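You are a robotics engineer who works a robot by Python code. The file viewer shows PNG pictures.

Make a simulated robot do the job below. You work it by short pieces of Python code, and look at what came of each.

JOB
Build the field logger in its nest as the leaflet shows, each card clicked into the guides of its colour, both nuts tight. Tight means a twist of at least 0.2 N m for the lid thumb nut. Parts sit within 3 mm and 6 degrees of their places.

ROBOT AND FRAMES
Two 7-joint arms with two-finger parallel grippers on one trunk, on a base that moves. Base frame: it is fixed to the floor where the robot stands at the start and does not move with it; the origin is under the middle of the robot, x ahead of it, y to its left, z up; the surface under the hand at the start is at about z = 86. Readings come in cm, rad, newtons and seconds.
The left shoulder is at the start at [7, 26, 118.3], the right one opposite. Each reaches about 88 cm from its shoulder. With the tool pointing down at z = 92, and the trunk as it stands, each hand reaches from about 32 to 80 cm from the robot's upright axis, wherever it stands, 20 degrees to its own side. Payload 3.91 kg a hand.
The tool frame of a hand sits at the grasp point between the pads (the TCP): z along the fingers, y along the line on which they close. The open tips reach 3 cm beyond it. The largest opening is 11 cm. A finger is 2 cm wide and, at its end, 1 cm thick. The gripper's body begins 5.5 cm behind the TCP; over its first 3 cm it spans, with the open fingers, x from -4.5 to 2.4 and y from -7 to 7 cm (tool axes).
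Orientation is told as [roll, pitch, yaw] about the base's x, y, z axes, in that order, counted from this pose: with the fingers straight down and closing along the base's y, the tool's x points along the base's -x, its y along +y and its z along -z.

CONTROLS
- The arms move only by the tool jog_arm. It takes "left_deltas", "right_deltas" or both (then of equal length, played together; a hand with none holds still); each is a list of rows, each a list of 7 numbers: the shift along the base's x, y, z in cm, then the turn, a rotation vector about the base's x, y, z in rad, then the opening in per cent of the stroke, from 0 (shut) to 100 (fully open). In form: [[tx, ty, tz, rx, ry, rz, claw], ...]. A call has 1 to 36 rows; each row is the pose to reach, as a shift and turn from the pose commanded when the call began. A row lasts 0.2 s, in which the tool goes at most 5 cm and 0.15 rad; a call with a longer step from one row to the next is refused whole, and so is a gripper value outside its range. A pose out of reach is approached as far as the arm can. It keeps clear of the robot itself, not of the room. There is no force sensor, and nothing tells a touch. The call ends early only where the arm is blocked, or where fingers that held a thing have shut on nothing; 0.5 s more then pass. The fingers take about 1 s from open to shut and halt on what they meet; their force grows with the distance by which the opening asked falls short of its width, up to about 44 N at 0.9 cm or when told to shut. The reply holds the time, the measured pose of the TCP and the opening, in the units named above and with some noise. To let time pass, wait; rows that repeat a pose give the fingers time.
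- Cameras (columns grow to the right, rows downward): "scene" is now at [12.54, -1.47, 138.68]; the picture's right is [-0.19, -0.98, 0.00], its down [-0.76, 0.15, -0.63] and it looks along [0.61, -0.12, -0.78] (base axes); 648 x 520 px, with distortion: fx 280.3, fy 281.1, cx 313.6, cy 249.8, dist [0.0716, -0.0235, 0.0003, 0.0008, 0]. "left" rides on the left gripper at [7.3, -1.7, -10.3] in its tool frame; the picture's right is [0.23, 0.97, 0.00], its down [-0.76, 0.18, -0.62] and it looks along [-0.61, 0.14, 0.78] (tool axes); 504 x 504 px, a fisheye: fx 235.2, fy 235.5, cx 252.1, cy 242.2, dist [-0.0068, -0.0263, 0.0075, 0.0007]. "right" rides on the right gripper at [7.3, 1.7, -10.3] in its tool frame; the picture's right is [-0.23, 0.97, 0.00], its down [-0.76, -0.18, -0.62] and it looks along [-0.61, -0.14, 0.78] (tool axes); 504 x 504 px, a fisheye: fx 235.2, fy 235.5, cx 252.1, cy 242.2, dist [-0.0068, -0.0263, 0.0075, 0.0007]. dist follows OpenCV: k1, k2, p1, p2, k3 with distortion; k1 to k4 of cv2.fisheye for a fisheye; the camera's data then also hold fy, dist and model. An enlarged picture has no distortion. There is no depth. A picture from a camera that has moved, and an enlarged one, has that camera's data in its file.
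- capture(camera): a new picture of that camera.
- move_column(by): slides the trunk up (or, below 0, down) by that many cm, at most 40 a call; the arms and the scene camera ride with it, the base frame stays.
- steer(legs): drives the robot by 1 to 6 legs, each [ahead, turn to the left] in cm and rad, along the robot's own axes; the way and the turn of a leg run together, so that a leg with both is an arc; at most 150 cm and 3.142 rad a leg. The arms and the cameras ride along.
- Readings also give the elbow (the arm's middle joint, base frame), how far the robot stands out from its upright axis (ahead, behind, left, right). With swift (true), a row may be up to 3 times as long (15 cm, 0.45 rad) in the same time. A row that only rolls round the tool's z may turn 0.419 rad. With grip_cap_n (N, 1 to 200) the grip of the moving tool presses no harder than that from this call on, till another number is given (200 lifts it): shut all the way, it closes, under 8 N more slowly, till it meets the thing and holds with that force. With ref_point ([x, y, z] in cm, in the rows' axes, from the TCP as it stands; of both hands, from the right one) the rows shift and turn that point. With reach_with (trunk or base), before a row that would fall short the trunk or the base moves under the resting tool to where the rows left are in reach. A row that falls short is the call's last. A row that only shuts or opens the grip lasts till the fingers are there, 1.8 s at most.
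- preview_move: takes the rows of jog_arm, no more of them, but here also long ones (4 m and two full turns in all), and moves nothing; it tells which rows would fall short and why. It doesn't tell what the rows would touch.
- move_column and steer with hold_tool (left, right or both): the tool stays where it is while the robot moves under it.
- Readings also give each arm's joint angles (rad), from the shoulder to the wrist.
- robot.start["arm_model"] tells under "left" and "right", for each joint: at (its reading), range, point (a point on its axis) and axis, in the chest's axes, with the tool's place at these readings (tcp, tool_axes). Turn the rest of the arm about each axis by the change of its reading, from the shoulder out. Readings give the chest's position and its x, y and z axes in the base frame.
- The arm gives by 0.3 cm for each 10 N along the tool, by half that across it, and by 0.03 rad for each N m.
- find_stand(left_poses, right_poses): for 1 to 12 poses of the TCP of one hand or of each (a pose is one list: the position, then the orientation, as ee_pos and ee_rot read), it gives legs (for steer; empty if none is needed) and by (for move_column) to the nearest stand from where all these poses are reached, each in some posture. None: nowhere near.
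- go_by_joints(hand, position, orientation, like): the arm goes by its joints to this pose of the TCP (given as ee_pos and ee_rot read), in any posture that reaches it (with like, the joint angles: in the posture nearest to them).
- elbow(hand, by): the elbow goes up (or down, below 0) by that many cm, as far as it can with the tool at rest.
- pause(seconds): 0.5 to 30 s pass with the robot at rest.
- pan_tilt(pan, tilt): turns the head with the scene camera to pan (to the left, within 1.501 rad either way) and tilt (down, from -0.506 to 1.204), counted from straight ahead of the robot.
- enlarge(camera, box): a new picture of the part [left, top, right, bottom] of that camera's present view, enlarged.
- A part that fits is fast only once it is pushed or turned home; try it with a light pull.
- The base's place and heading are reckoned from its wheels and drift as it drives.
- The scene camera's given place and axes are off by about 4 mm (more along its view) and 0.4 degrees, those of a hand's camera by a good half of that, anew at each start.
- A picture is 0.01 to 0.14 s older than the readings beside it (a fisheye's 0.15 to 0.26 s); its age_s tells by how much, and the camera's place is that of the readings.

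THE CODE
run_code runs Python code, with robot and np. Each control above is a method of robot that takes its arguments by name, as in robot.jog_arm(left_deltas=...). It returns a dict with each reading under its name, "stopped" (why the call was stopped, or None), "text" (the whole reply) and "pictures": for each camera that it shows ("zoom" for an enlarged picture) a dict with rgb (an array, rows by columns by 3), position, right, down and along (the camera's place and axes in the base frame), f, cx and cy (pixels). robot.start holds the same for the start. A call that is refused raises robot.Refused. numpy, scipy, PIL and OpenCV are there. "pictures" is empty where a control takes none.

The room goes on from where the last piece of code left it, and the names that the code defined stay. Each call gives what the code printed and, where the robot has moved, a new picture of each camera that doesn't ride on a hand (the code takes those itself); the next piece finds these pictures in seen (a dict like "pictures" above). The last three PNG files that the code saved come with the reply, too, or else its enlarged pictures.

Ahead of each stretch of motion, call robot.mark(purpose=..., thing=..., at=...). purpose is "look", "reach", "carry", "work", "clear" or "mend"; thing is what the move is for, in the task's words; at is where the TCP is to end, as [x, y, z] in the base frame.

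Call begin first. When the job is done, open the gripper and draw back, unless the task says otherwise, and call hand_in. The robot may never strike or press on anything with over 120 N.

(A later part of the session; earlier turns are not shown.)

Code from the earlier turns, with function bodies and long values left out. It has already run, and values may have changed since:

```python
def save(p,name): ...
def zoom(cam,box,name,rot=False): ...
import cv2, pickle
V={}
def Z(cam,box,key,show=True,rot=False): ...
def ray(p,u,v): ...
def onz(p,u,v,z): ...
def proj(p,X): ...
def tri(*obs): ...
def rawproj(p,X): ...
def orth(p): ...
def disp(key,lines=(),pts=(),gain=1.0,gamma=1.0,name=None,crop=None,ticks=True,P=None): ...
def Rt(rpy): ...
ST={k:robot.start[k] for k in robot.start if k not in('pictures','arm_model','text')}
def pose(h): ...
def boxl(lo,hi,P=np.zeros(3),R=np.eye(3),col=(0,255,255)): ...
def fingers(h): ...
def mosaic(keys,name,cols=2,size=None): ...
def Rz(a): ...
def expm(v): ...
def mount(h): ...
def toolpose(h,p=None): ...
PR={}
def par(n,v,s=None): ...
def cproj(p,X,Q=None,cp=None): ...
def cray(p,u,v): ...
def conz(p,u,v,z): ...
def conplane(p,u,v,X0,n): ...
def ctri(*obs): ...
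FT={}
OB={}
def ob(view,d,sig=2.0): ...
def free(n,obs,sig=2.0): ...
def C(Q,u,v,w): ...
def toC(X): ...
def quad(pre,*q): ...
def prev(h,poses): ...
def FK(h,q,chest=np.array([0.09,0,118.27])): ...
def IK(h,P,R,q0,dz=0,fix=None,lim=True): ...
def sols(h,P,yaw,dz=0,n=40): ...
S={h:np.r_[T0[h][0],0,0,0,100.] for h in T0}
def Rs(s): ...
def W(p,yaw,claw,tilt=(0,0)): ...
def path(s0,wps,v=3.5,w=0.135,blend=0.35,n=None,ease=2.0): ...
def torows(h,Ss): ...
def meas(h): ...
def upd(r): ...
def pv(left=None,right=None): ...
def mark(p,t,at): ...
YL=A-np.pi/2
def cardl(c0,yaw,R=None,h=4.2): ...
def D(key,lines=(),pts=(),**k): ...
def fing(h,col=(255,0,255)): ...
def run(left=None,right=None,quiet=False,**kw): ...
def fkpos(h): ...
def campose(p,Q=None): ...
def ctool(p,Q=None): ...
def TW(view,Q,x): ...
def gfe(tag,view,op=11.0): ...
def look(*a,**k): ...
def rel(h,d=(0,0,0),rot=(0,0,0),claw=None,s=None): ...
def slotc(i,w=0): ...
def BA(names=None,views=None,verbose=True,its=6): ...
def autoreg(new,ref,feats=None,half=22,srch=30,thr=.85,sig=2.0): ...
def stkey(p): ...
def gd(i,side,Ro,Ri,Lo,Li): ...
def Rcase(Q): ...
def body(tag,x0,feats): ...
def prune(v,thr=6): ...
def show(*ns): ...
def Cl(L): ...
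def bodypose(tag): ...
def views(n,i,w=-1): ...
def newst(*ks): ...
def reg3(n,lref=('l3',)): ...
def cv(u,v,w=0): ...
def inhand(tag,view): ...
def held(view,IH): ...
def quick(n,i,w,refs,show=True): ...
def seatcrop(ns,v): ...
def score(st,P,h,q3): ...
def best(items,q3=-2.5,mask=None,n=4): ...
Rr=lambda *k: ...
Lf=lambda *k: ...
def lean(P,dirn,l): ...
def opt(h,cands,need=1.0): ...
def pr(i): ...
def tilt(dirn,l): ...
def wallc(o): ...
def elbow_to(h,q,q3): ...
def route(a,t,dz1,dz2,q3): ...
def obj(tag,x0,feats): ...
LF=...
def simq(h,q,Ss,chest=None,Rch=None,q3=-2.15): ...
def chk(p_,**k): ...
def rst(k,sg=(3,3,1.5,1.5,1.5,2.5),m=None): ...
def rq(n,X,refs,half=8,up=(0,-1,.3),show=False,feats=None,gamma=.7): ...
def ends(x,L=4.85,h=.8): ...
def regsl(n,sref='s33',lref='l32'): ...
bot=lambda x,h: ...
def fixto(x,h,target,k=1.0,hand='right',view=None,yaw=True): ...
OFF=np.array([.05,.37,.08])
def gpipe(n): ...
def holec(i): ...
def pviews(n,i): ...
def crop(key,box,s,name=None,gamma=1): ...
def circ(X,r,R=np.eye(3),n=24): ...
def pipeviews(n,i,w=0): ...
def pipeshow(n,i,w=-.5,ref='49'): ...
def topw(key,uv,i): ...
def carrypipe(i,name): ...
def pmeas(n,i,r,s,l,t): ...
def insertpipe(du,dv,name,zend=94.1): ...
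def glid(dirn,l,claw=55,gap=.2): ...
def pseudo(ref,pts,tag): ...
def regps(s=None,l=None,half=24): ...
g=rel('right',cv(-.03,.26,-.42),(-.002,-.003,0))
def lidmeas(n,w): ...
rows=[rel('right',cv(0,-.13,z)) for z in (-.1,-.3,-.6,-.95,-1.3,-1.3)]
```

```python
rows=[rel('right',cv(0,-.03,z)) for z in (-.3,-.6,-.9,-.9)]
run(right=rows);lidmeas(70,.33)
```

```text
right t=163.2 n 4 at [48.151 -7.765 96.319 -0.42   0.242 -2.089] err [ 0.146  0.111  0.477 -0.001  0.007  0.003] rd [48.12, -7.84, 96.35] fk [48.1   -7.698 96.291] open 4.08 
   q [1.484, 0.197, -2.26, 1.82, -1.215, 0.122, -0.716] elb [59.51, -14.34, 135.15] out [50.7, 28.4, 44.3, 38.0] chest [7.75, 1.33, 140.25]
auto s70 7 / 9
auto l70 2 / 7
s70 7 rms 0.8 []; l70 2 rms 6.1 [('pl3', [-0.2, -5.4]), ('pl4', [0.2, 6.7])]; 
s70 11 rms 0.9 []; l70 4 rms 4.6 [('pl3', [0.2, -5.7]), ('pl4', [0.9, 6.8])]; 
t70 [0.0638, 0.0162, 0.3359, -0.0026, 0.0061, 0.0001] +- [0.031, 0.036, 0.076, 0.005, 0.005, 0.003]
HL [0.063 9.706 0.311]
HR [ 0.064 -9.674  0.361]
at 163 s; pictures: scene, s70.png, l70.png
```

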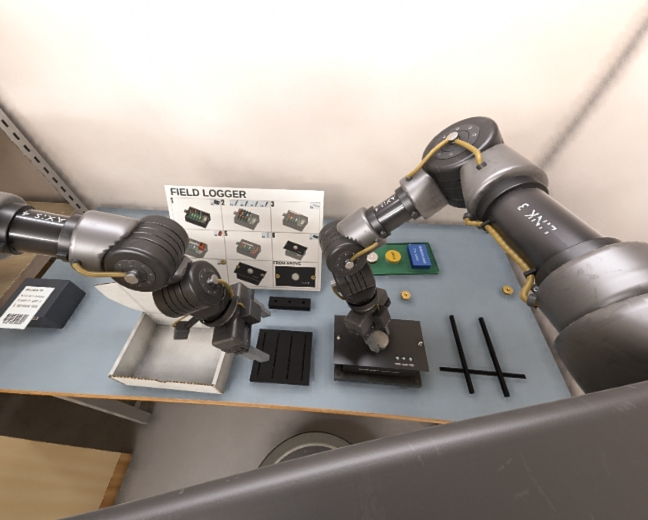

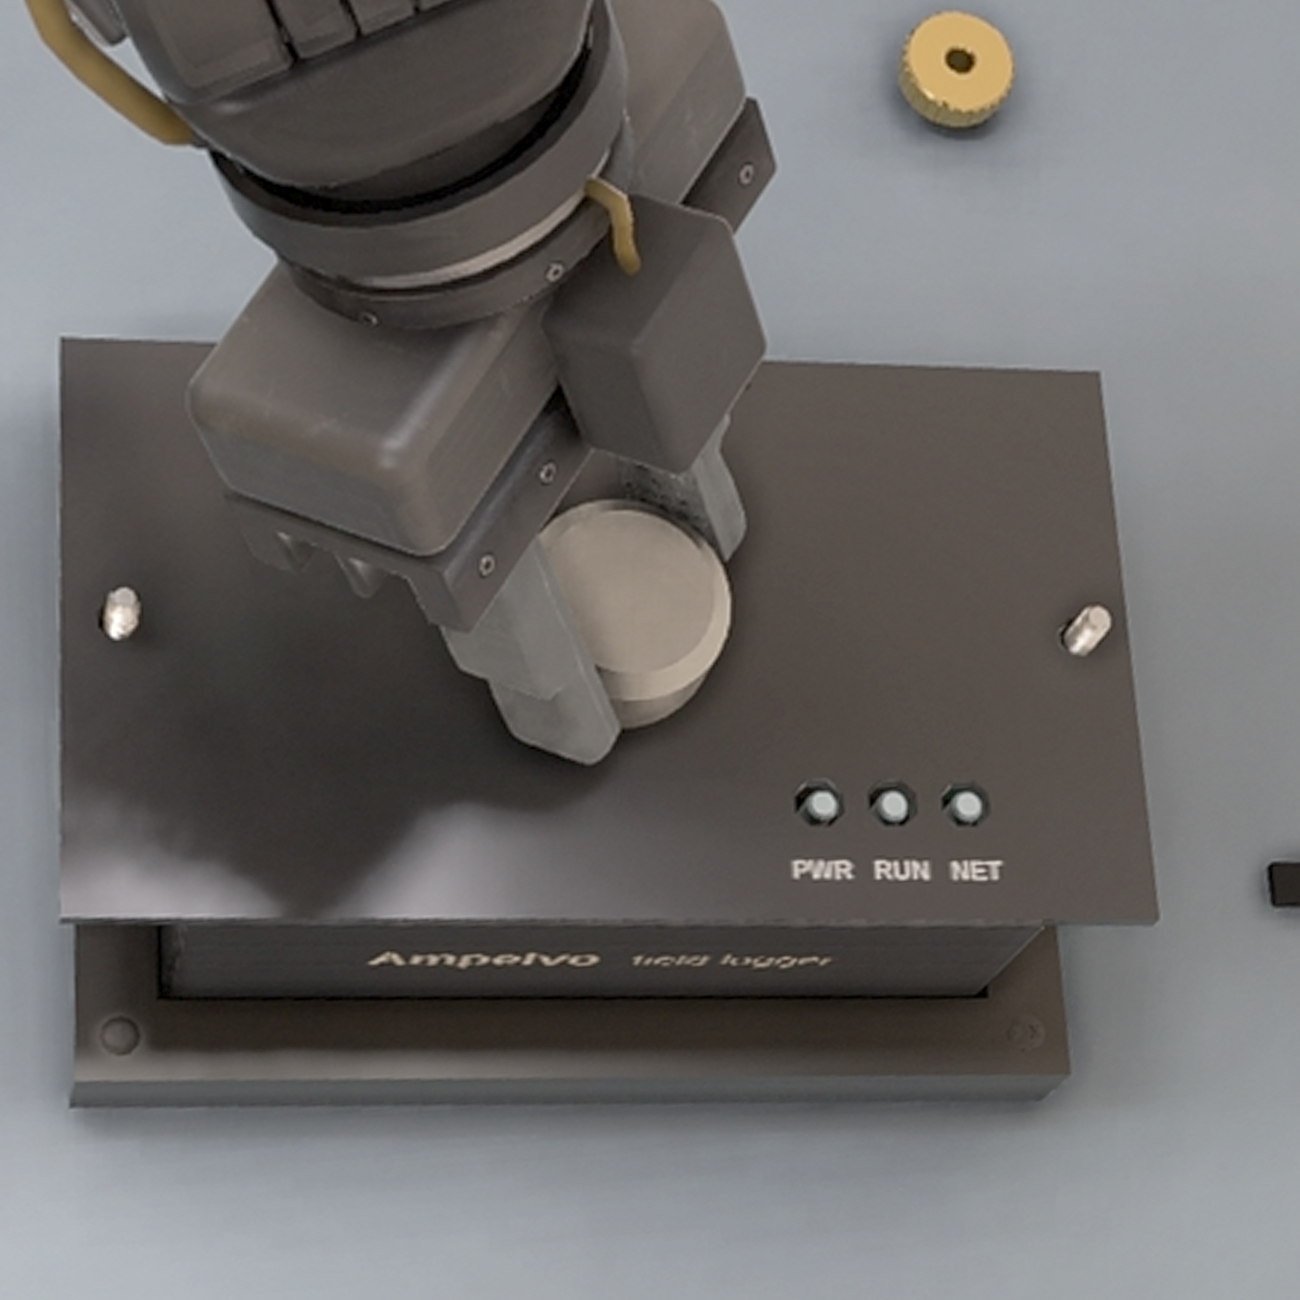

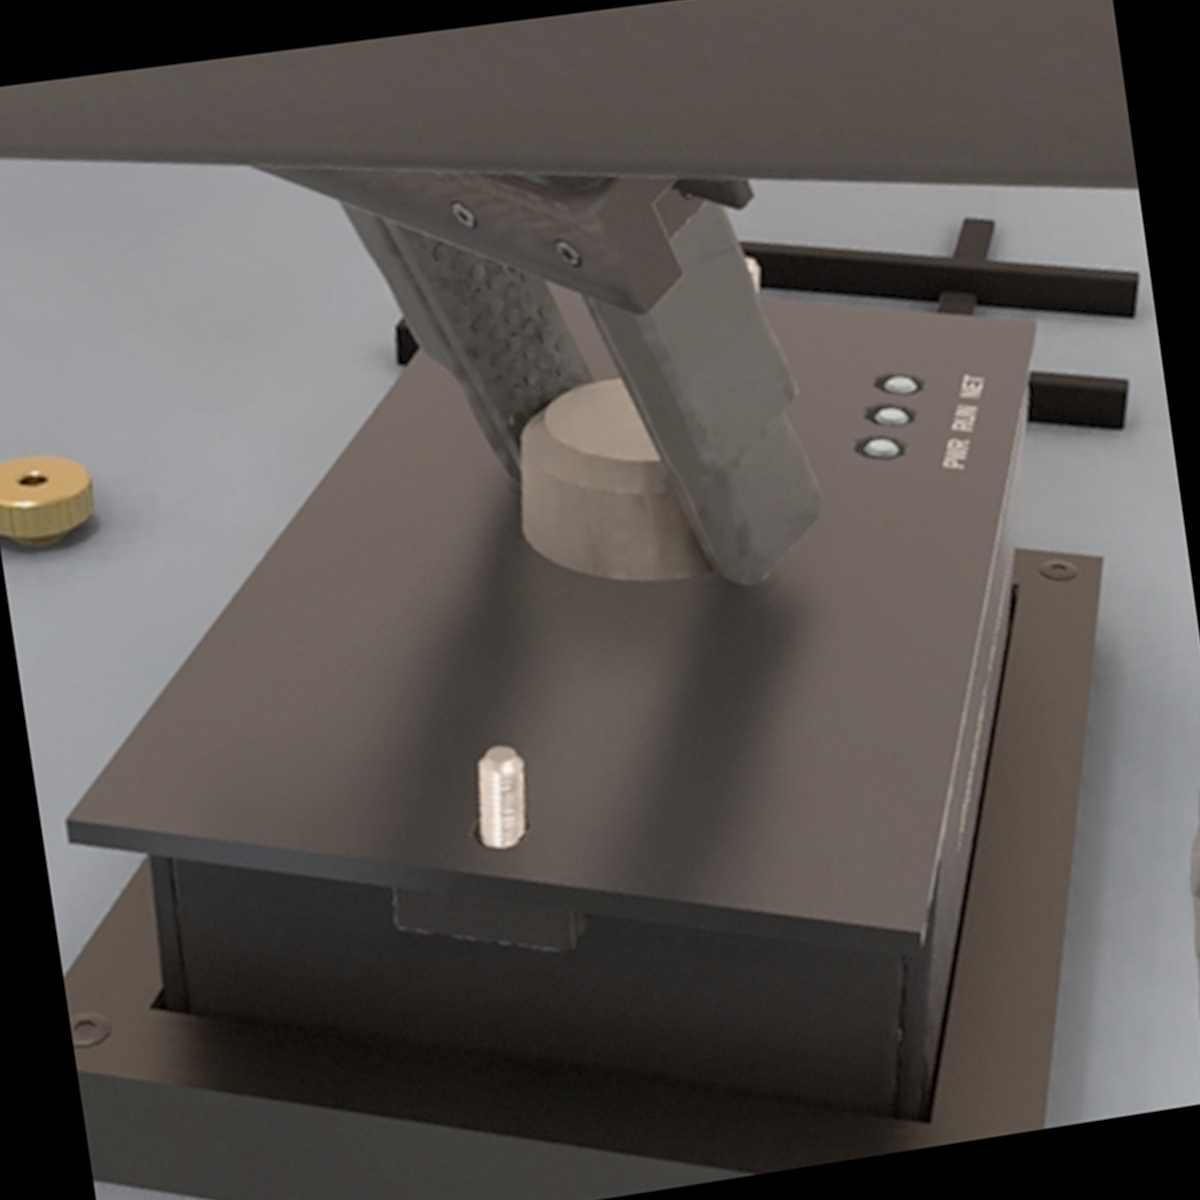

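```python
NA=FT['nutA'](PR).copy();NB=FT['nutB'](PR).copy();print(NA,NB)
SL=C(PR,0,9.69,1.64);SR=C(PR,0,-9.69,1.64)
for yaw in [YL,-0.8,-0.4,0.0]:
    g=W(NA+[0,0,2.08]-OFF,yaw,42);e=W(SL+[0,0,3.6]-OFF,yaw,0)
    p1=path(S['right'],[rel('right',(1,1,4)),rel('right',(0,0,9),s=g),g]);p2=path(g,[rel('right',(0,0,10),s=g),e])
    o=simq('right',ST['right_joint angles'],np.r_[p1,p2]);print(yaw,np.round(o[len(p1)-1,:7],2),np.round(o[-1,:7],2),wallc(o).min(),o[:,-1].max())
look('scene',NA,4,'s71',up=(1,0,0),N=800,gamma=.8,show=False);rst('s71',m=PR['st_s70'])
look('left',NA,4,'l71',up=(0,0,1),N=800,gamma=.8,show=False);rst('l71',m=PR['st_l67'])
look('scene',NB,4,'s72',up=(1,0,0),N=800,gamma=.8,show=False);rst('s72',m=PR['st_s70'])
def nutlines(N,R=np.eye(3)):return [circ(N,1.325,R),circ(N,.32,R),circ(N-R[:,2]*.8,1.325,R),circ(N-R[:,2]*1.37,.7,R)]
D('s71',nutlines(NA));D('l71',nutlines(NA));D('s72',nutlines(NB))
```

```text
[ 64.988 -17.57   87.373] [ 70.98  -46.911  87.355]
-1.5067963267948965 [ 1.35  0.71 -2.15  1.51 -0.84 -0.13 -2.08] [ 1.43  0.27 -2.04  2.06 -1.18 -0.35 -1.13] 9.795398698817081 0.0004034366453970949
-0.8 [ 1.35  0.71 -2.15  1.51 -0.84 -0.13 -2.79] [ 1.43  0.27 -2.04  2.06 -1.17 -0.35 -1.84] 9.799413343358786 0.00045166812186315424
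-0.4 [ 1.37  0.68 -2.15  1.6  -0.91 -0.22 -3.  ] [ 1.45  0.26 -2.07  2.06 -1.15 -0.35 -2.24] 10.437410184053697 0.1251837867909307
0.0 [ 1.39  0.59 -2.15  1.81 -1.1  -0.42 -2.98] [ 1.47  0.25 -2.1   2.06 -1.12 -0.34 -2.63] 12.493576421137831 0.36630351467955063
at 163 s; pictures: s71.png, l71.png, s72.png
```

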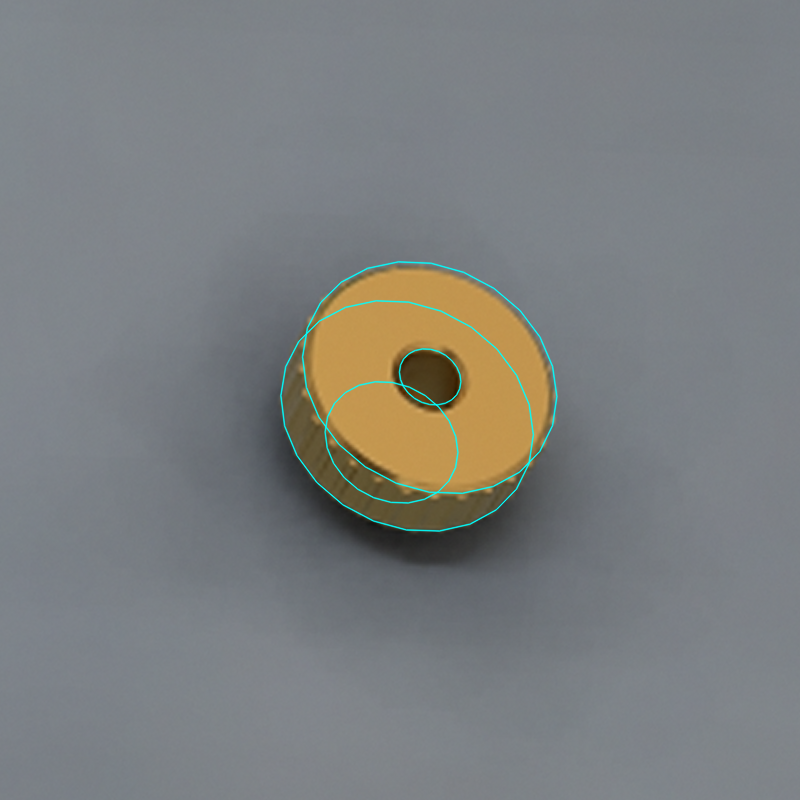

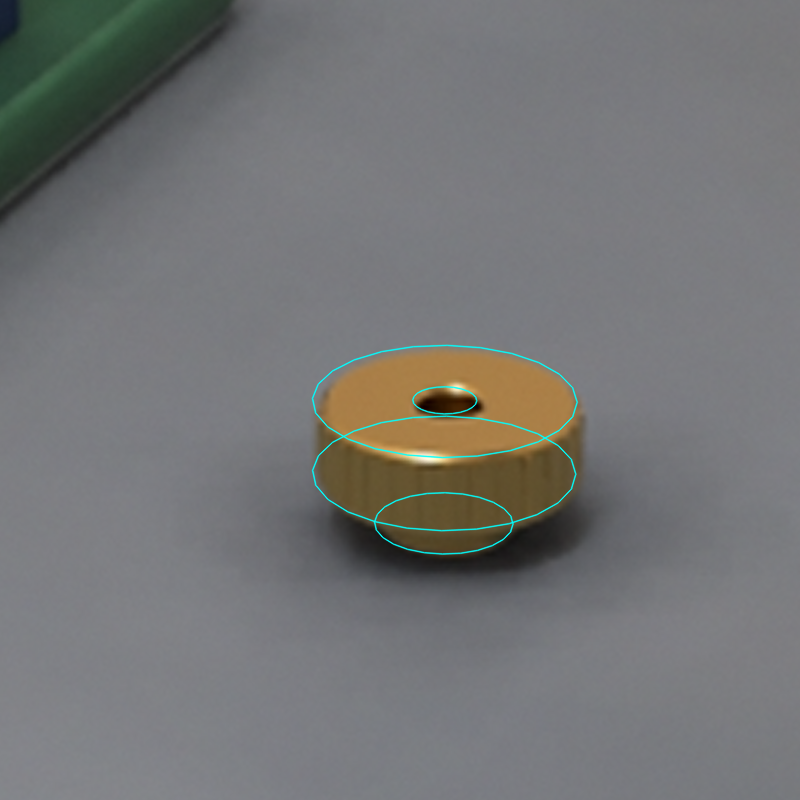

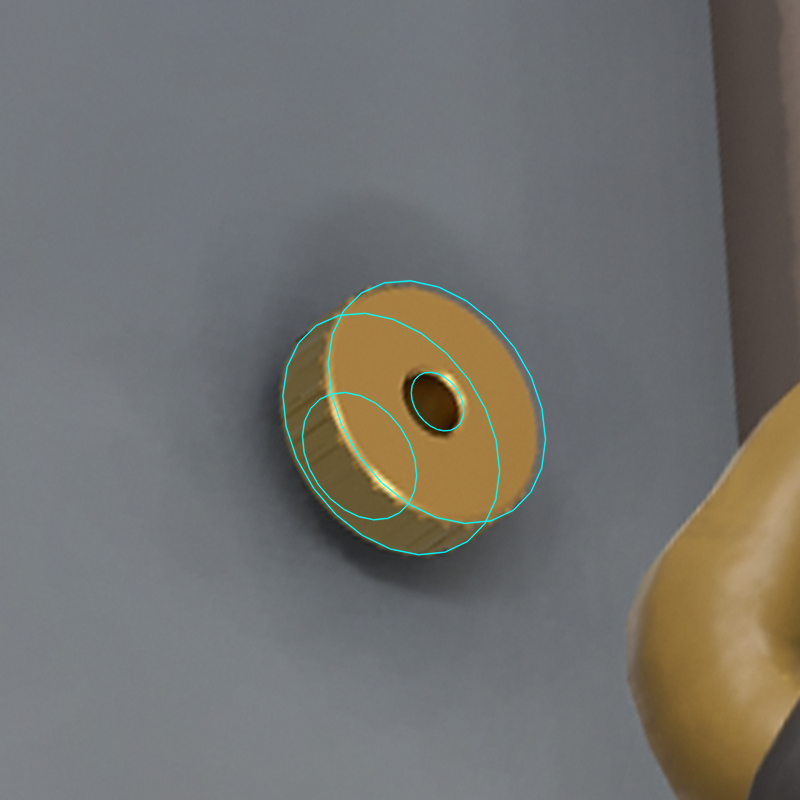

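```python
g=rel('right',(0,0,.45));g2=rel('right',(0,0,.45),claw=52)
mark('clear','lid',g[:3]+[1,1,4])
run(right=[g,g2],quiet=True);print(ST['right_opening'])
GA=W(NA+[0,0,2.08]-OFF,YL,40);hv=rel('right',(0,0,1.7),s=GA)
w1=rel('right',(.6,.8,4.0));w2=rel('right',(-1,0,9.5),s=GA)
p=path(S['right'],[w1,w2,hv],v=3,blend=[1.5,4]);print(np.round(p[:,:3],1).tolist())
if chk(p)>3 and ST['right_opening']>5:
    mark('reach','first thumb nut',GA[:3]);run(right=list(p)+[hv])
    look('right',NA+[0,0,.5],5,'r73',up=(0,-1,.3),N=1000,gamma=.8)
    lidmeas(73,.33)
```

```text
5.76
[[48.1, -7.7, 97.0], [48.4, -7.3, 99.1], [50.5, -8.4, 100.1], [52.8, -10.1, 99.9], [55.2, -11.7, 99.7], [57.6, -13.4, 99.5], [59.9, -15.1, 99.2], [62.2, -16.7, 98.7], [64.0, -17.8, 96.8], [64.6, -17.9, 94.0], [64.8, -17.9, 91.8], [64.9, -17.9, 91.1]]
n 12 wall 9.8 q [ 1.39  0.73 -2.15  1.56 -0.87 -0.13 -2.06] q2min 0.24 q4 1.56..1.90 q5min -1.35 err 0.000
right t=166.7 n 13 at [ 64.875 -17.937  90.826  -0.005   0.002  -1.506] err [-0.063  0.003 -0.246 -0.005  0.002  0.001] rd [64.79, -17.87, 90.8] fk [ 64.858 -17.942  90.823] open 4.46 
   q [1.384, 0.719, -2.154, 1.56, -0.867, -0.134, -2.054] elb [57.57, -33.98, 133.09] out [54.9, 28.4, 44.2, 57.4] chest [7.84, 1.11, 140.17]
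auto s73 7 / 9
auto l73 2 / 7
s73 7 rms 0.8 []; l73 2 rms 8.3 [('pl3', [-0.3, -6.1]), ('pl4', [0.3, 10.0])]; 
s73 11 rms 0.8 []; l73 4 rms 6.1 [('pl3', [0.1, -6.6]), ('pl4', [1.2, 9.9])]; 
t73 [0.1038, -0.03, 0.3564, -0.0041, 0.0047, -0.0011] +- [0.031, 0.036, 0.076, 0.005, 0.005, 0.003]
HL [0.114 9.66  0.317]
HR [ 0.093 -9.72   0.396]
at 167 s; pictures: scene, r73.png, s73.png, l73.png
```

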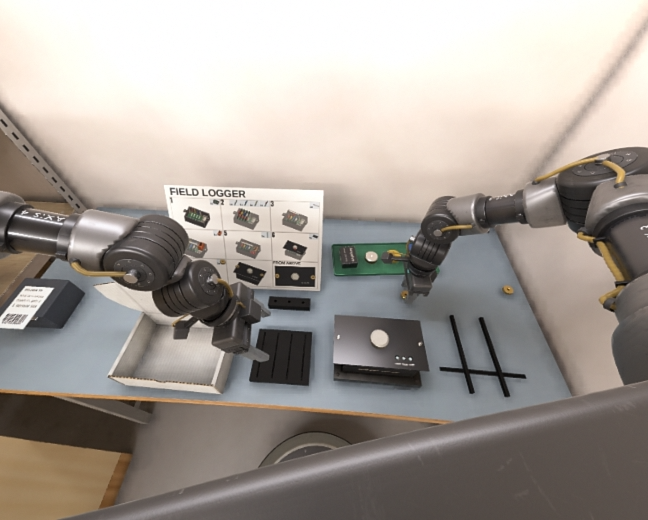

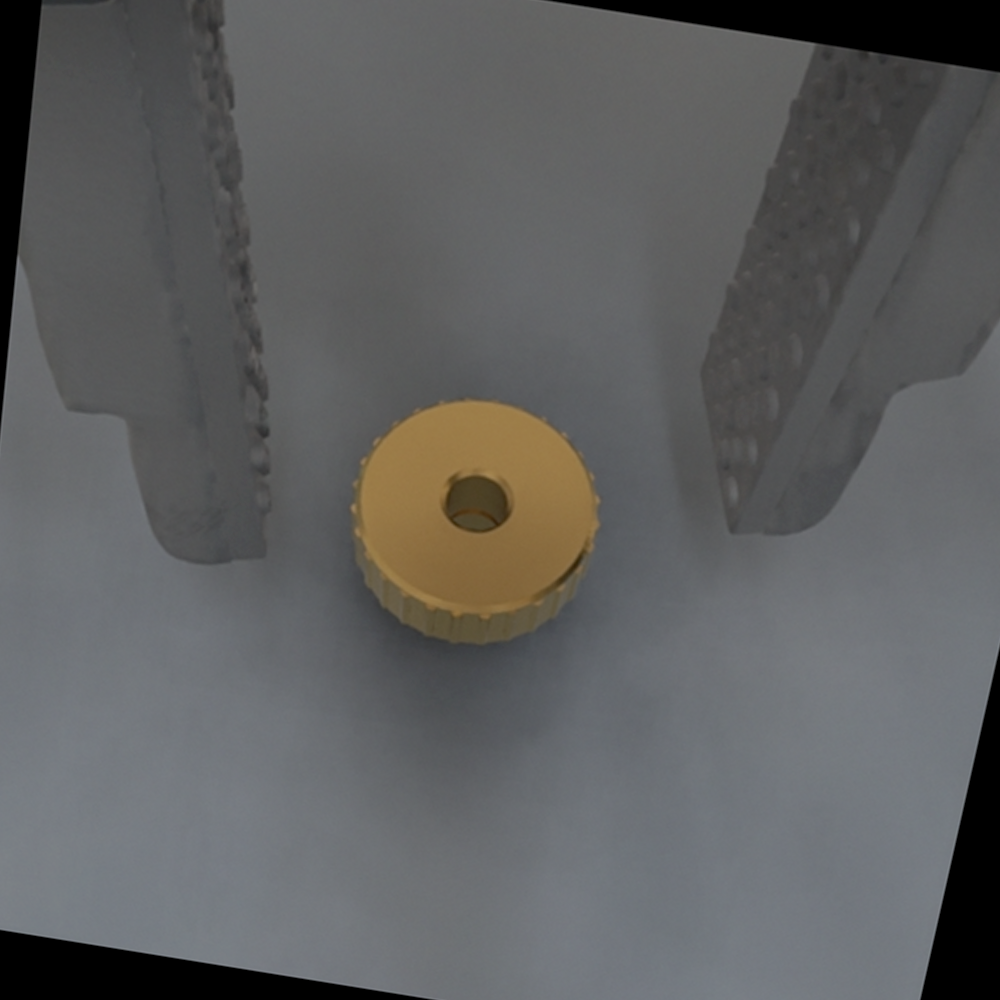

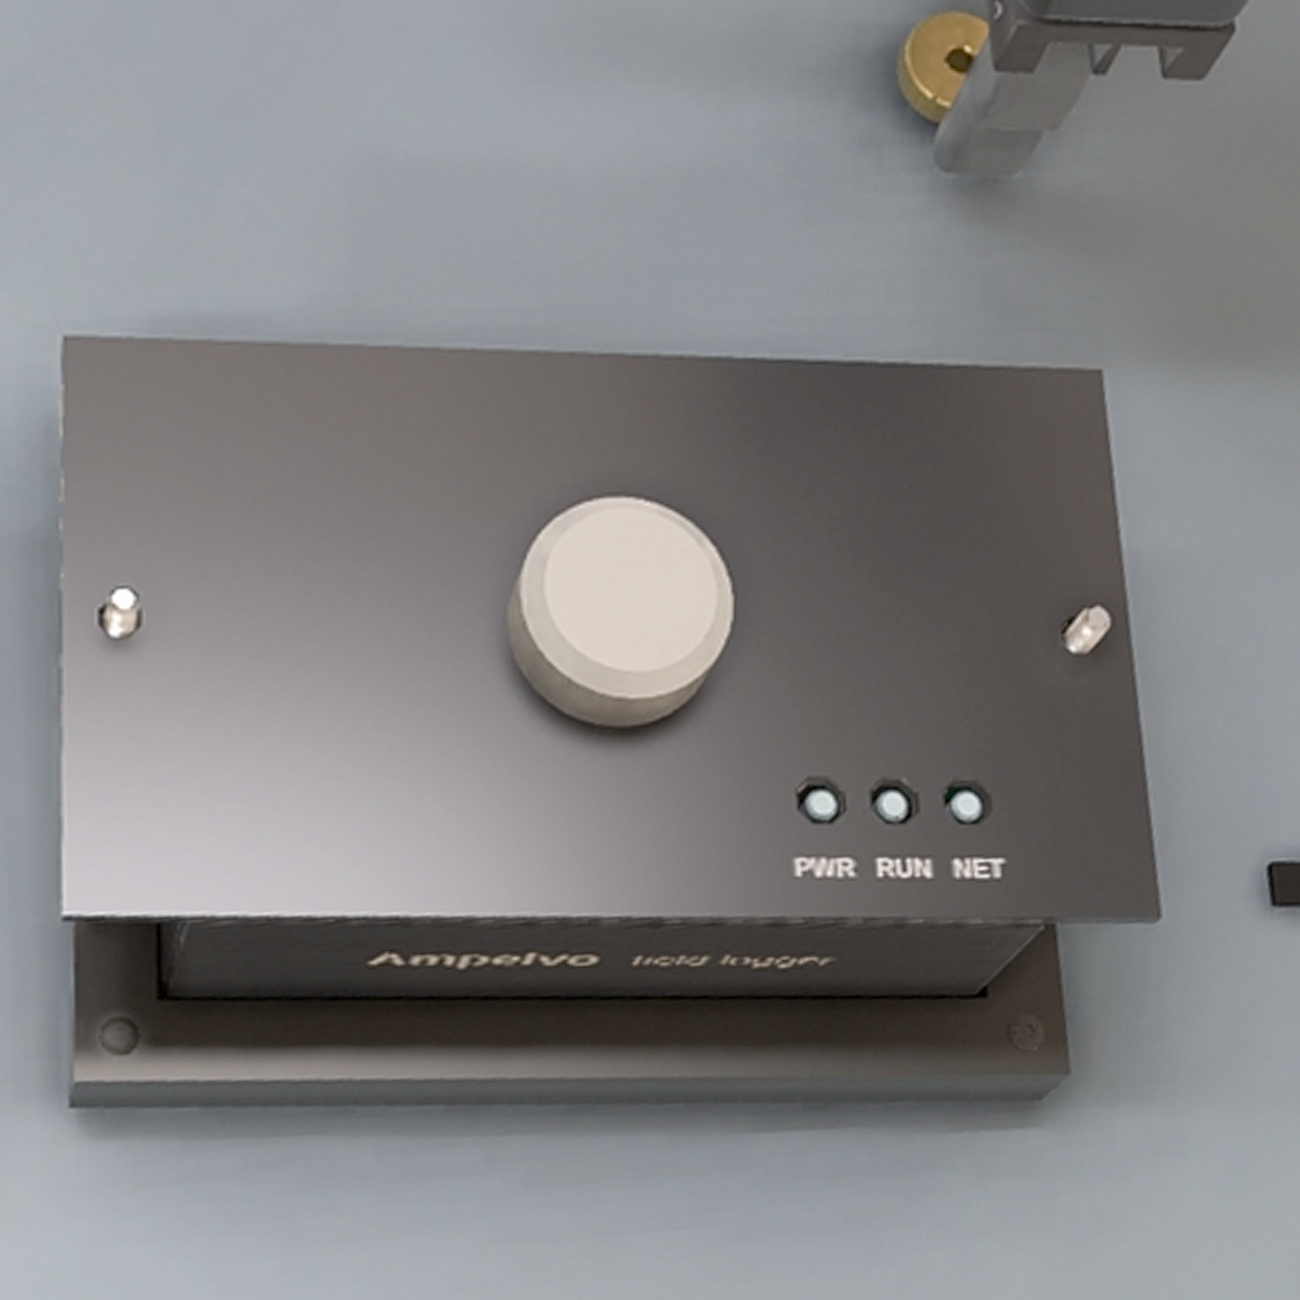

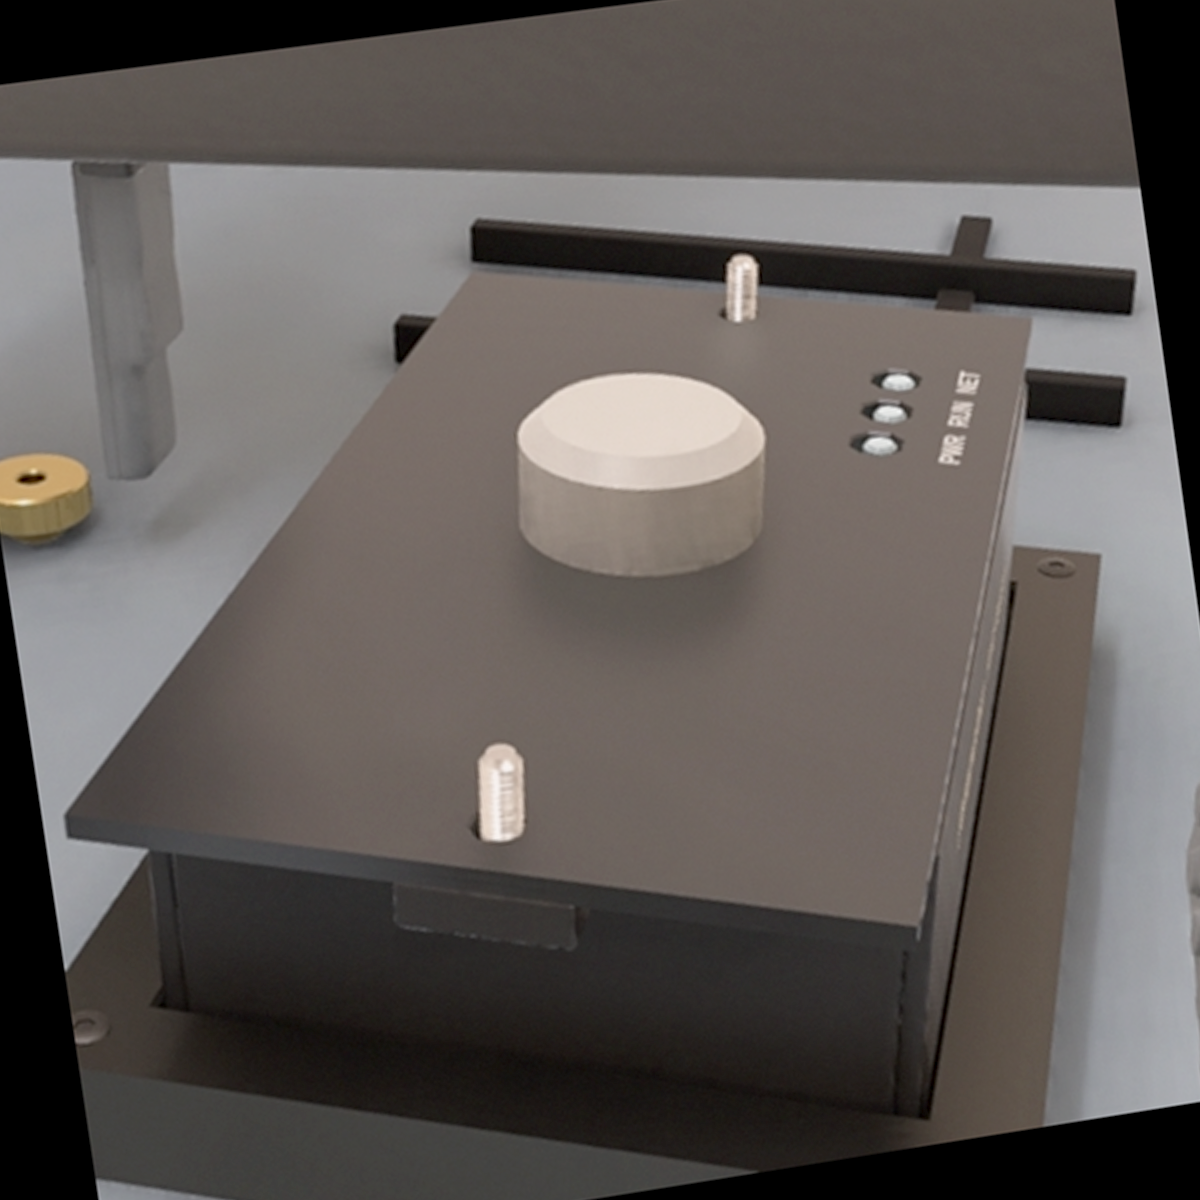

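```python
for k in list(OB):
    if k[0]=='l73':del OB[k]
ob('l73',{'pl0':(1056,567),'pl1':(1101,553),'studL':(501,752),'studR':(743,258),'pl3':(574,947)})
ob('l73',{'t73'+k:v for k,v in dict(BL=(65,816),FL=(916,927),FR=(1031,319),BR=(472,274)).items()})
ob('s73',{'t73'+k:v for k,v in dict(BL=(63,336),BR=(1102,370),FR=(1161,916),FL=(63,915)).items()})
ob('s73',{'studL':(123.5,598),'studR':(1097,615)})
rst('r73',m=[.03,.3,.2,0,0,0]);ob('r73',{'nutA':(476.5,504)})
def toolfeat(view,n,x):
    def f(Q):
        P,R=ctool(view,Q);return P+R@np.array(x,float)
    FT[n]=f
toolfeat('r73','tip73',[1,-2.3,2.95]);ob('l73',{'tip73':(111,477),'nutA':(31,477)});ob('s73',{'nutA':(959,60)})
BA(['st','t73'],['s73','l73','r73'],its=15);show('t73','st_r73')
P,R=ctool('r73');print(P-S['right'][:3],R.T@(NA-P))
D('r73',nutlines(NA),crop=(300,350,650,700))
```

```text
s73 14 rms 1.0 []; l73 11 rms 1.7 []; r73 1 rms 0.2 []; 
t73 [0.0992, -0.0364, 0.4015, 0.0003, 0.0037, -0.0006] +- [0.019, 0.027, 0.031, 0.002, 0.003, 0.002]
st_r73 [-0.0284, 0.2437, 0.1684, -0.0001, -0.0001, -0.0002] +- [0.022, 0.039, 0.055, 0.003, 0.003, 0.005]
[-0.091  0.247 -0.078] [0.13  0.158 3.621]
at 167 s; pictures: r73.png
```

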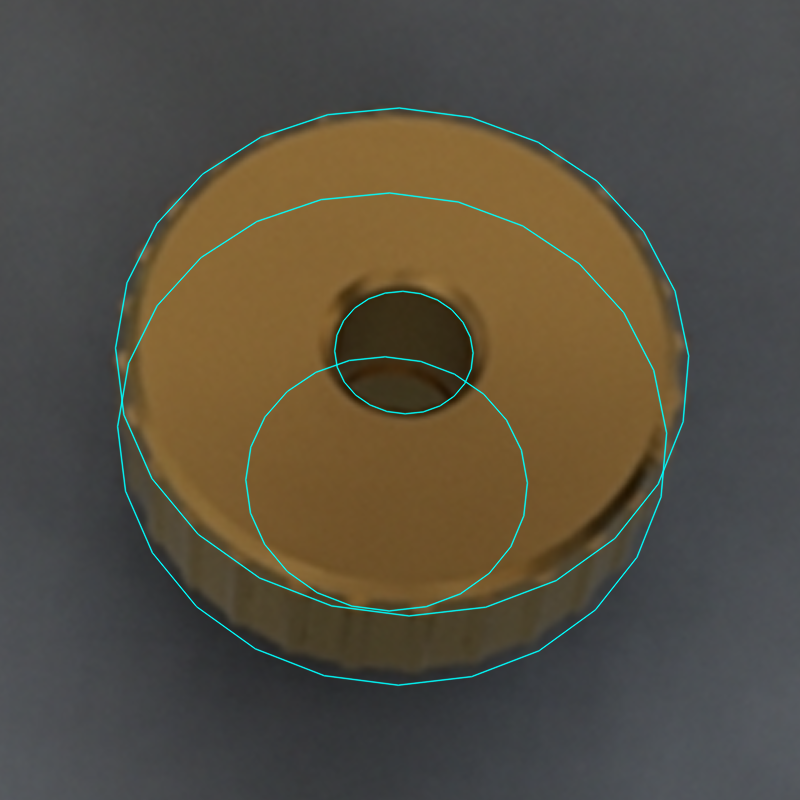

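```python
d=NA-(P+R@[0,0,2.08]);print(d)
g=rel('right',d,claw=33);run(right=[rel('right',d*[1,1,.5],claw=36),g,g])
look('right',NA+[0,0,.5],5,'r74',up=(0,-1,.3),N=1000,gamma=.8)
look('left',NA,4,'l74',up=(0,0,1),N=800,gamma=.8);
```

```text
[ 0.146  0.133 -1.542]
right t=167.6 n 3 at [ 65.123 -17.513  89.517  -0.002   0.001  -1.505] err [ 0.04   0.294 -0.013 -0.002  0.001  0.002] rd [65.09, -17.56, 89.52] fk [ 65.025 -17.703  89.478] open 3.67 
   q [1.354, 0.698, -2.154, 1.515, -0.846, -0.129, -2.07] elb [57.67, -33.44, 131.96] out [55.1, 28.4, 44.2, 56.7] chest [7.83, 1.13, 140.17]
at 168 s; pictures: scene, r74.png, l74.png
```

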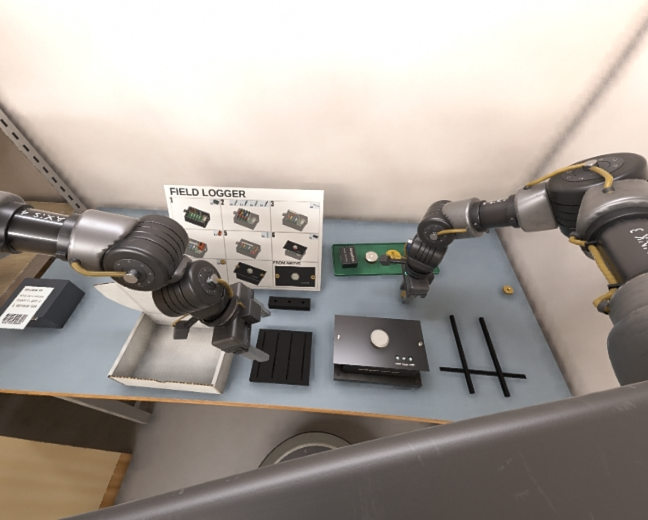

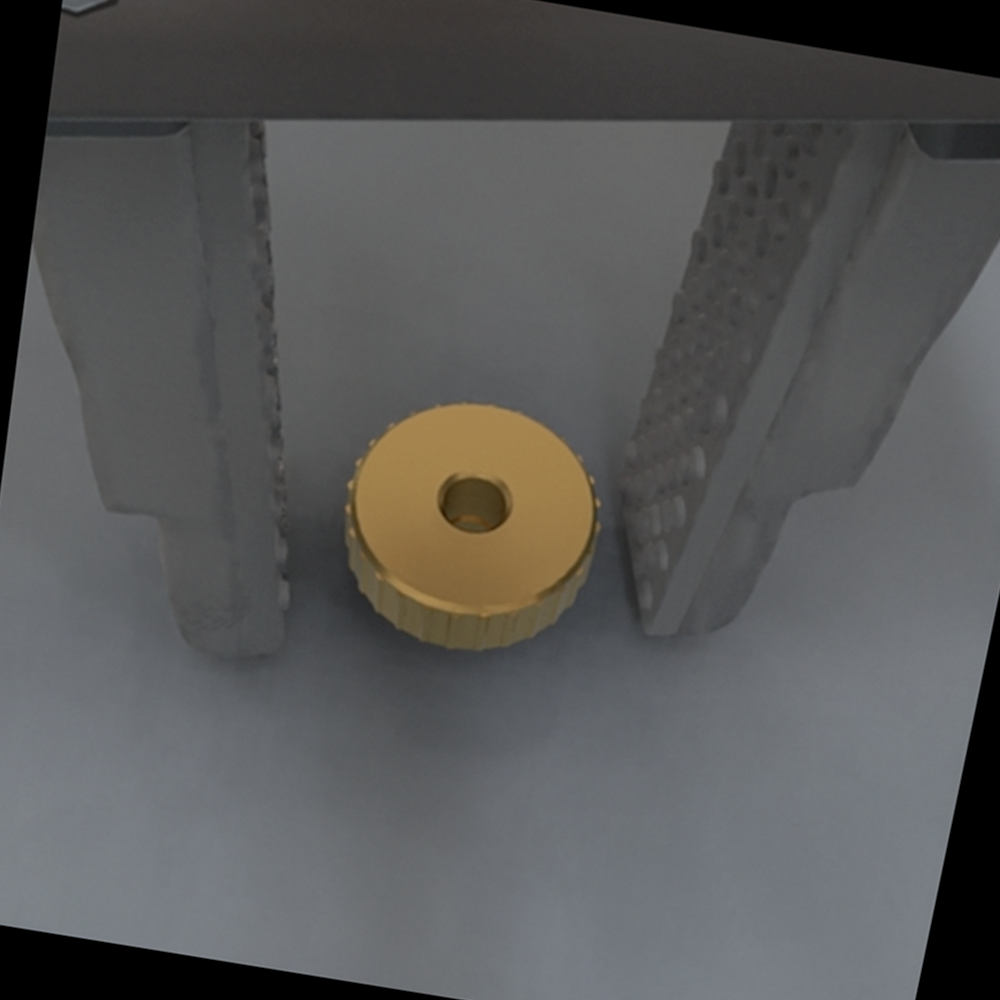

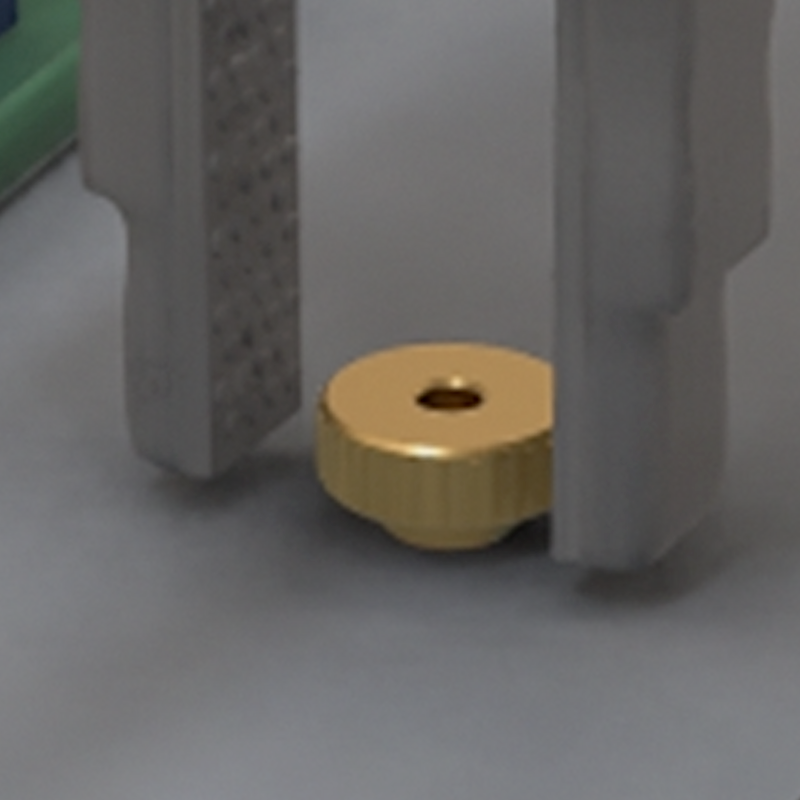

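```python
rst('r74',m=PR['st_r73']);rst('l74',m=PR['st_l73'])
ob('r74',{'nutA':(474,505)});ob('l74',{'nutA':(450,397)},3)
P,R=ctool('r74')
ta=R.T@(conplane(V['r74'],279,652,P+R@[0,0,2.95],R[:,2])-P);tb=R.T@(conplane(V['r74'],646,635,P+R@[0,0,2.95],R[:,2])-P);print(ta,tb)
toolfeat('r74','tip74a',ta);toolfeat('r74','tip74b',tb);toolfeat('r74','tip74c',ta*[-1,1,1])
ob('l74',{'tip74a':(211,479),'tip74b':(552,558),'tip74c':(299,411)},4)
BA(['st'],['l74','r74'],its=15)
P,R=ctool('r74');print(P-S['right'][:3],R.T@(NA-P))
```

```text
[0.975 1.966 2.95 ] [ 0.968 -1.904  2.95 ]
r74 1 rms 1.3 []; l74 4 rms 4.4 []; 
[-0.007  0.504  0.001] [-0.256 -0.103  2.159]
at 168 s; pictures: none, as the robot has not moved
```

```python
g=rel('right',R@[-.22,-.11,.06],claw=29)
run(right=[g,g,rel('right',claw=0,s=g),rel('right',claw=0,s=g)],grip_cap_n=30)
look('right',NA+[0,0,.5],5,'r75',up=(0,-1,.3),N=1000,gamma=.8)
look('left',NA,4,'l75',up=(0,0,1),N=800,gamma=.8);
```

```text
right t=168.8 n 4 at [ 65.071 -17.76   89.349  -0.004   0.001  -1.505] err [ 0.082  0.274 -0.122 -0.004  0.001  0.002] rd [64.96, -17.69, 89.4] fk [ 64.99  -17.945  89.346] open 2.45 
   q [1.351, 0.703, -2.155, 1.515, -0.841, -0.131, -2.075] elb [57.68, -33.4, 131.77] out [54.9, 28.4, 44.2, 56.8] chest [7.83, 1.13, 140.17]
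at 169 s; pictures: scene, r75.png, l75.png
```

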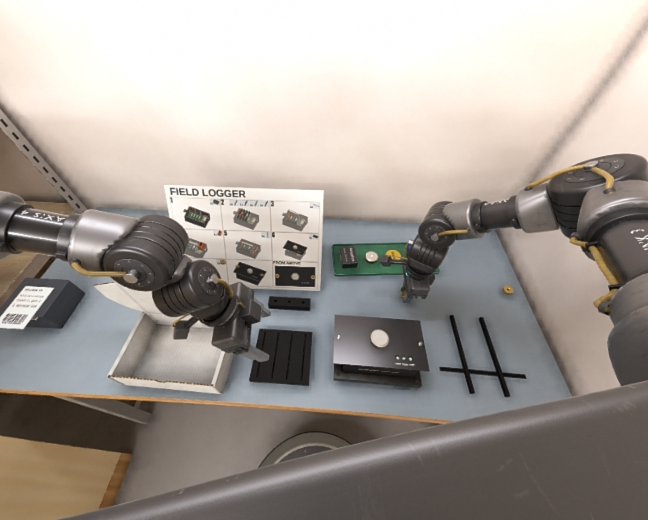

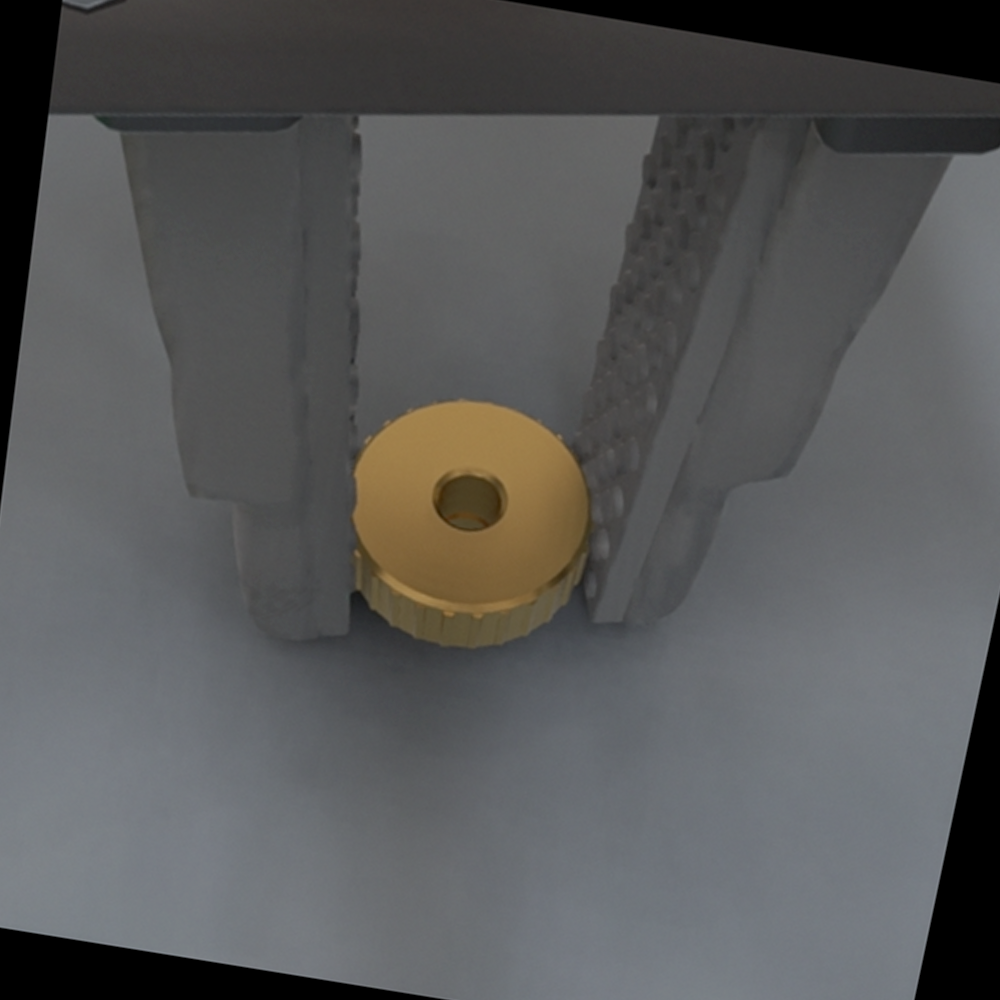

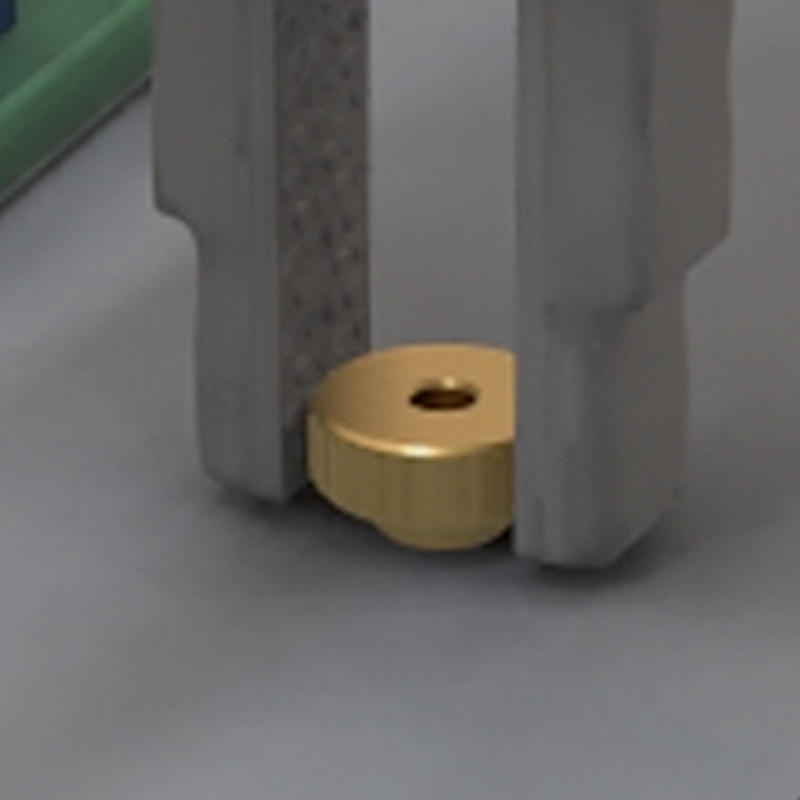

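```python
rst('r75',m=PR['st_r74']);rst('l75',m=PR['st_l74'])
ob('r75',{'nutA':(470.5,502)});ob('l75',{'nutA':(443,397)},3)
P,R=ctool('r75')
ta=R.T@(conplane(V['r75'],349,634,P+R@[0,0,2.95],R[:,2])-P);tb=R.T@(conplane(V['r75'],594,622,P+R@[0,0,2.95],R[:,2])-P);print(ta,tb)
toolfeat('r75','tip75a',ta);toolfeat('r75','tip75b',tb)
ob('l75',{'tip75a':(283,503),'tip75b':(515,557)},4)
BA(['st'],['l75','r75'],its=15)
P,R=ctool('r75');NI=R.T@(NA-P);print(P-S['right'][:3],NI)
Y0=0.1
h=W(SL+[0,0,.7+1.37+NI[2]]-OFF,Y0,0)
w1=rel('right',(-1,1,10.3),(0,0,.35));w2=rel('right',(0,0,1.3),s=h)
p=path(S['right'],[rel('right',(0,0,1.5)),w1,w2,h],v=3,blend=[.7,4,.65]);print(np.round(p[:,[0,1,2,5]],1).tolist());chk(p);pv(right=p)
```

```text
[0.974 1.312 2.95 ] [ 0.962 -1.328  2.95 ]
r75 1 rms 0.7 []; l75 3 rms 2.3 []; 
[-0.009  0.471 -0.166] [-0.001  0.01   1.933]
[[65.0, -18.0, 90.2, -1.5], [64.8, -17.9, 92.4, -1.4], [64.5, -17.5, 95.4, -1.3], [63.9, -16.9, 98.1, -1.2], [62.6, -15.6, 99.4, -1.1], [60.9, -13.8, 99.7, -0.9], [59.1, -11.9, 99.7, -0.8], [57.3, -10.0, 99.7, -0.7], [55.4, -8.1, 99.7, -0.5], [53.6, -6.1, 99.7, -0.4], [51.8, -4.2, 99.7, -0.3], [50.0, -2.3, 99.6, -0.1], [48.1, -0.4, 99.6, 0.0], [46.9, 0.9, 99.1, 0.1], [46.9, 0.9, 98.3, 0.1]]
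n 15 wall 10.0 q [ 1.51  0.22 -2.14  2.07 -1.07 -0.32 -2.71] q2min 0.22 q4 1.54..2.10 q5min -1.08 err 0.000
every row is in reach
at 169 s; pictures: scene
```

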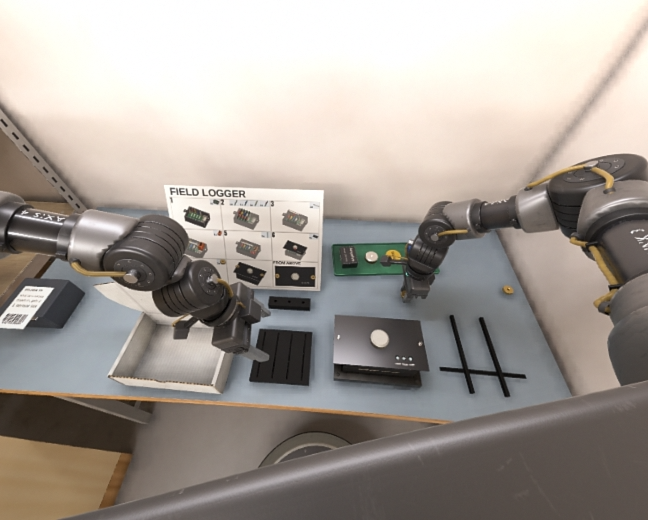

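```python
mark('carry','first thumb nut',h[:3]-[0,0,1.5]);run(right=list(p)+[h])
def nutviews(n,X,up=(1,0,.3)):
    look('right',X,7,'r%d'%n,up=up,N=1100,gamma=.7)
    look('scene',C(PR,0,-1,0),13,'s%d'%n,up=(1,0,0),N=1300,gamma=.7)
    look('left',X+[0,0,-.5],6.5,'l%d'%n,up=(0,0,1),N=1100,gamma=.7)
nutviews(76,SL)
```

```text
right t=172.3 n 16 at [46.919  1.072 98.386 -0.    -0.003  0.105] err [-0.006  0.176  0.08  -0.    -0.003  0.005] rd [46.78, 1.06, 98.32] fk [46.797  1.015 98.198] open 2.45 
   q [1.52, 0.209, -2.162, 2.077, -1.056, -0.326, -2.7] elb [59.74, -14.55, 136.3] out [51.5, 28.4, 44.2, 39.1] chest [7.88, 1.27, 140.09]
at 172 s; pictures: scene, r76.png, s76.png, l76.png
```

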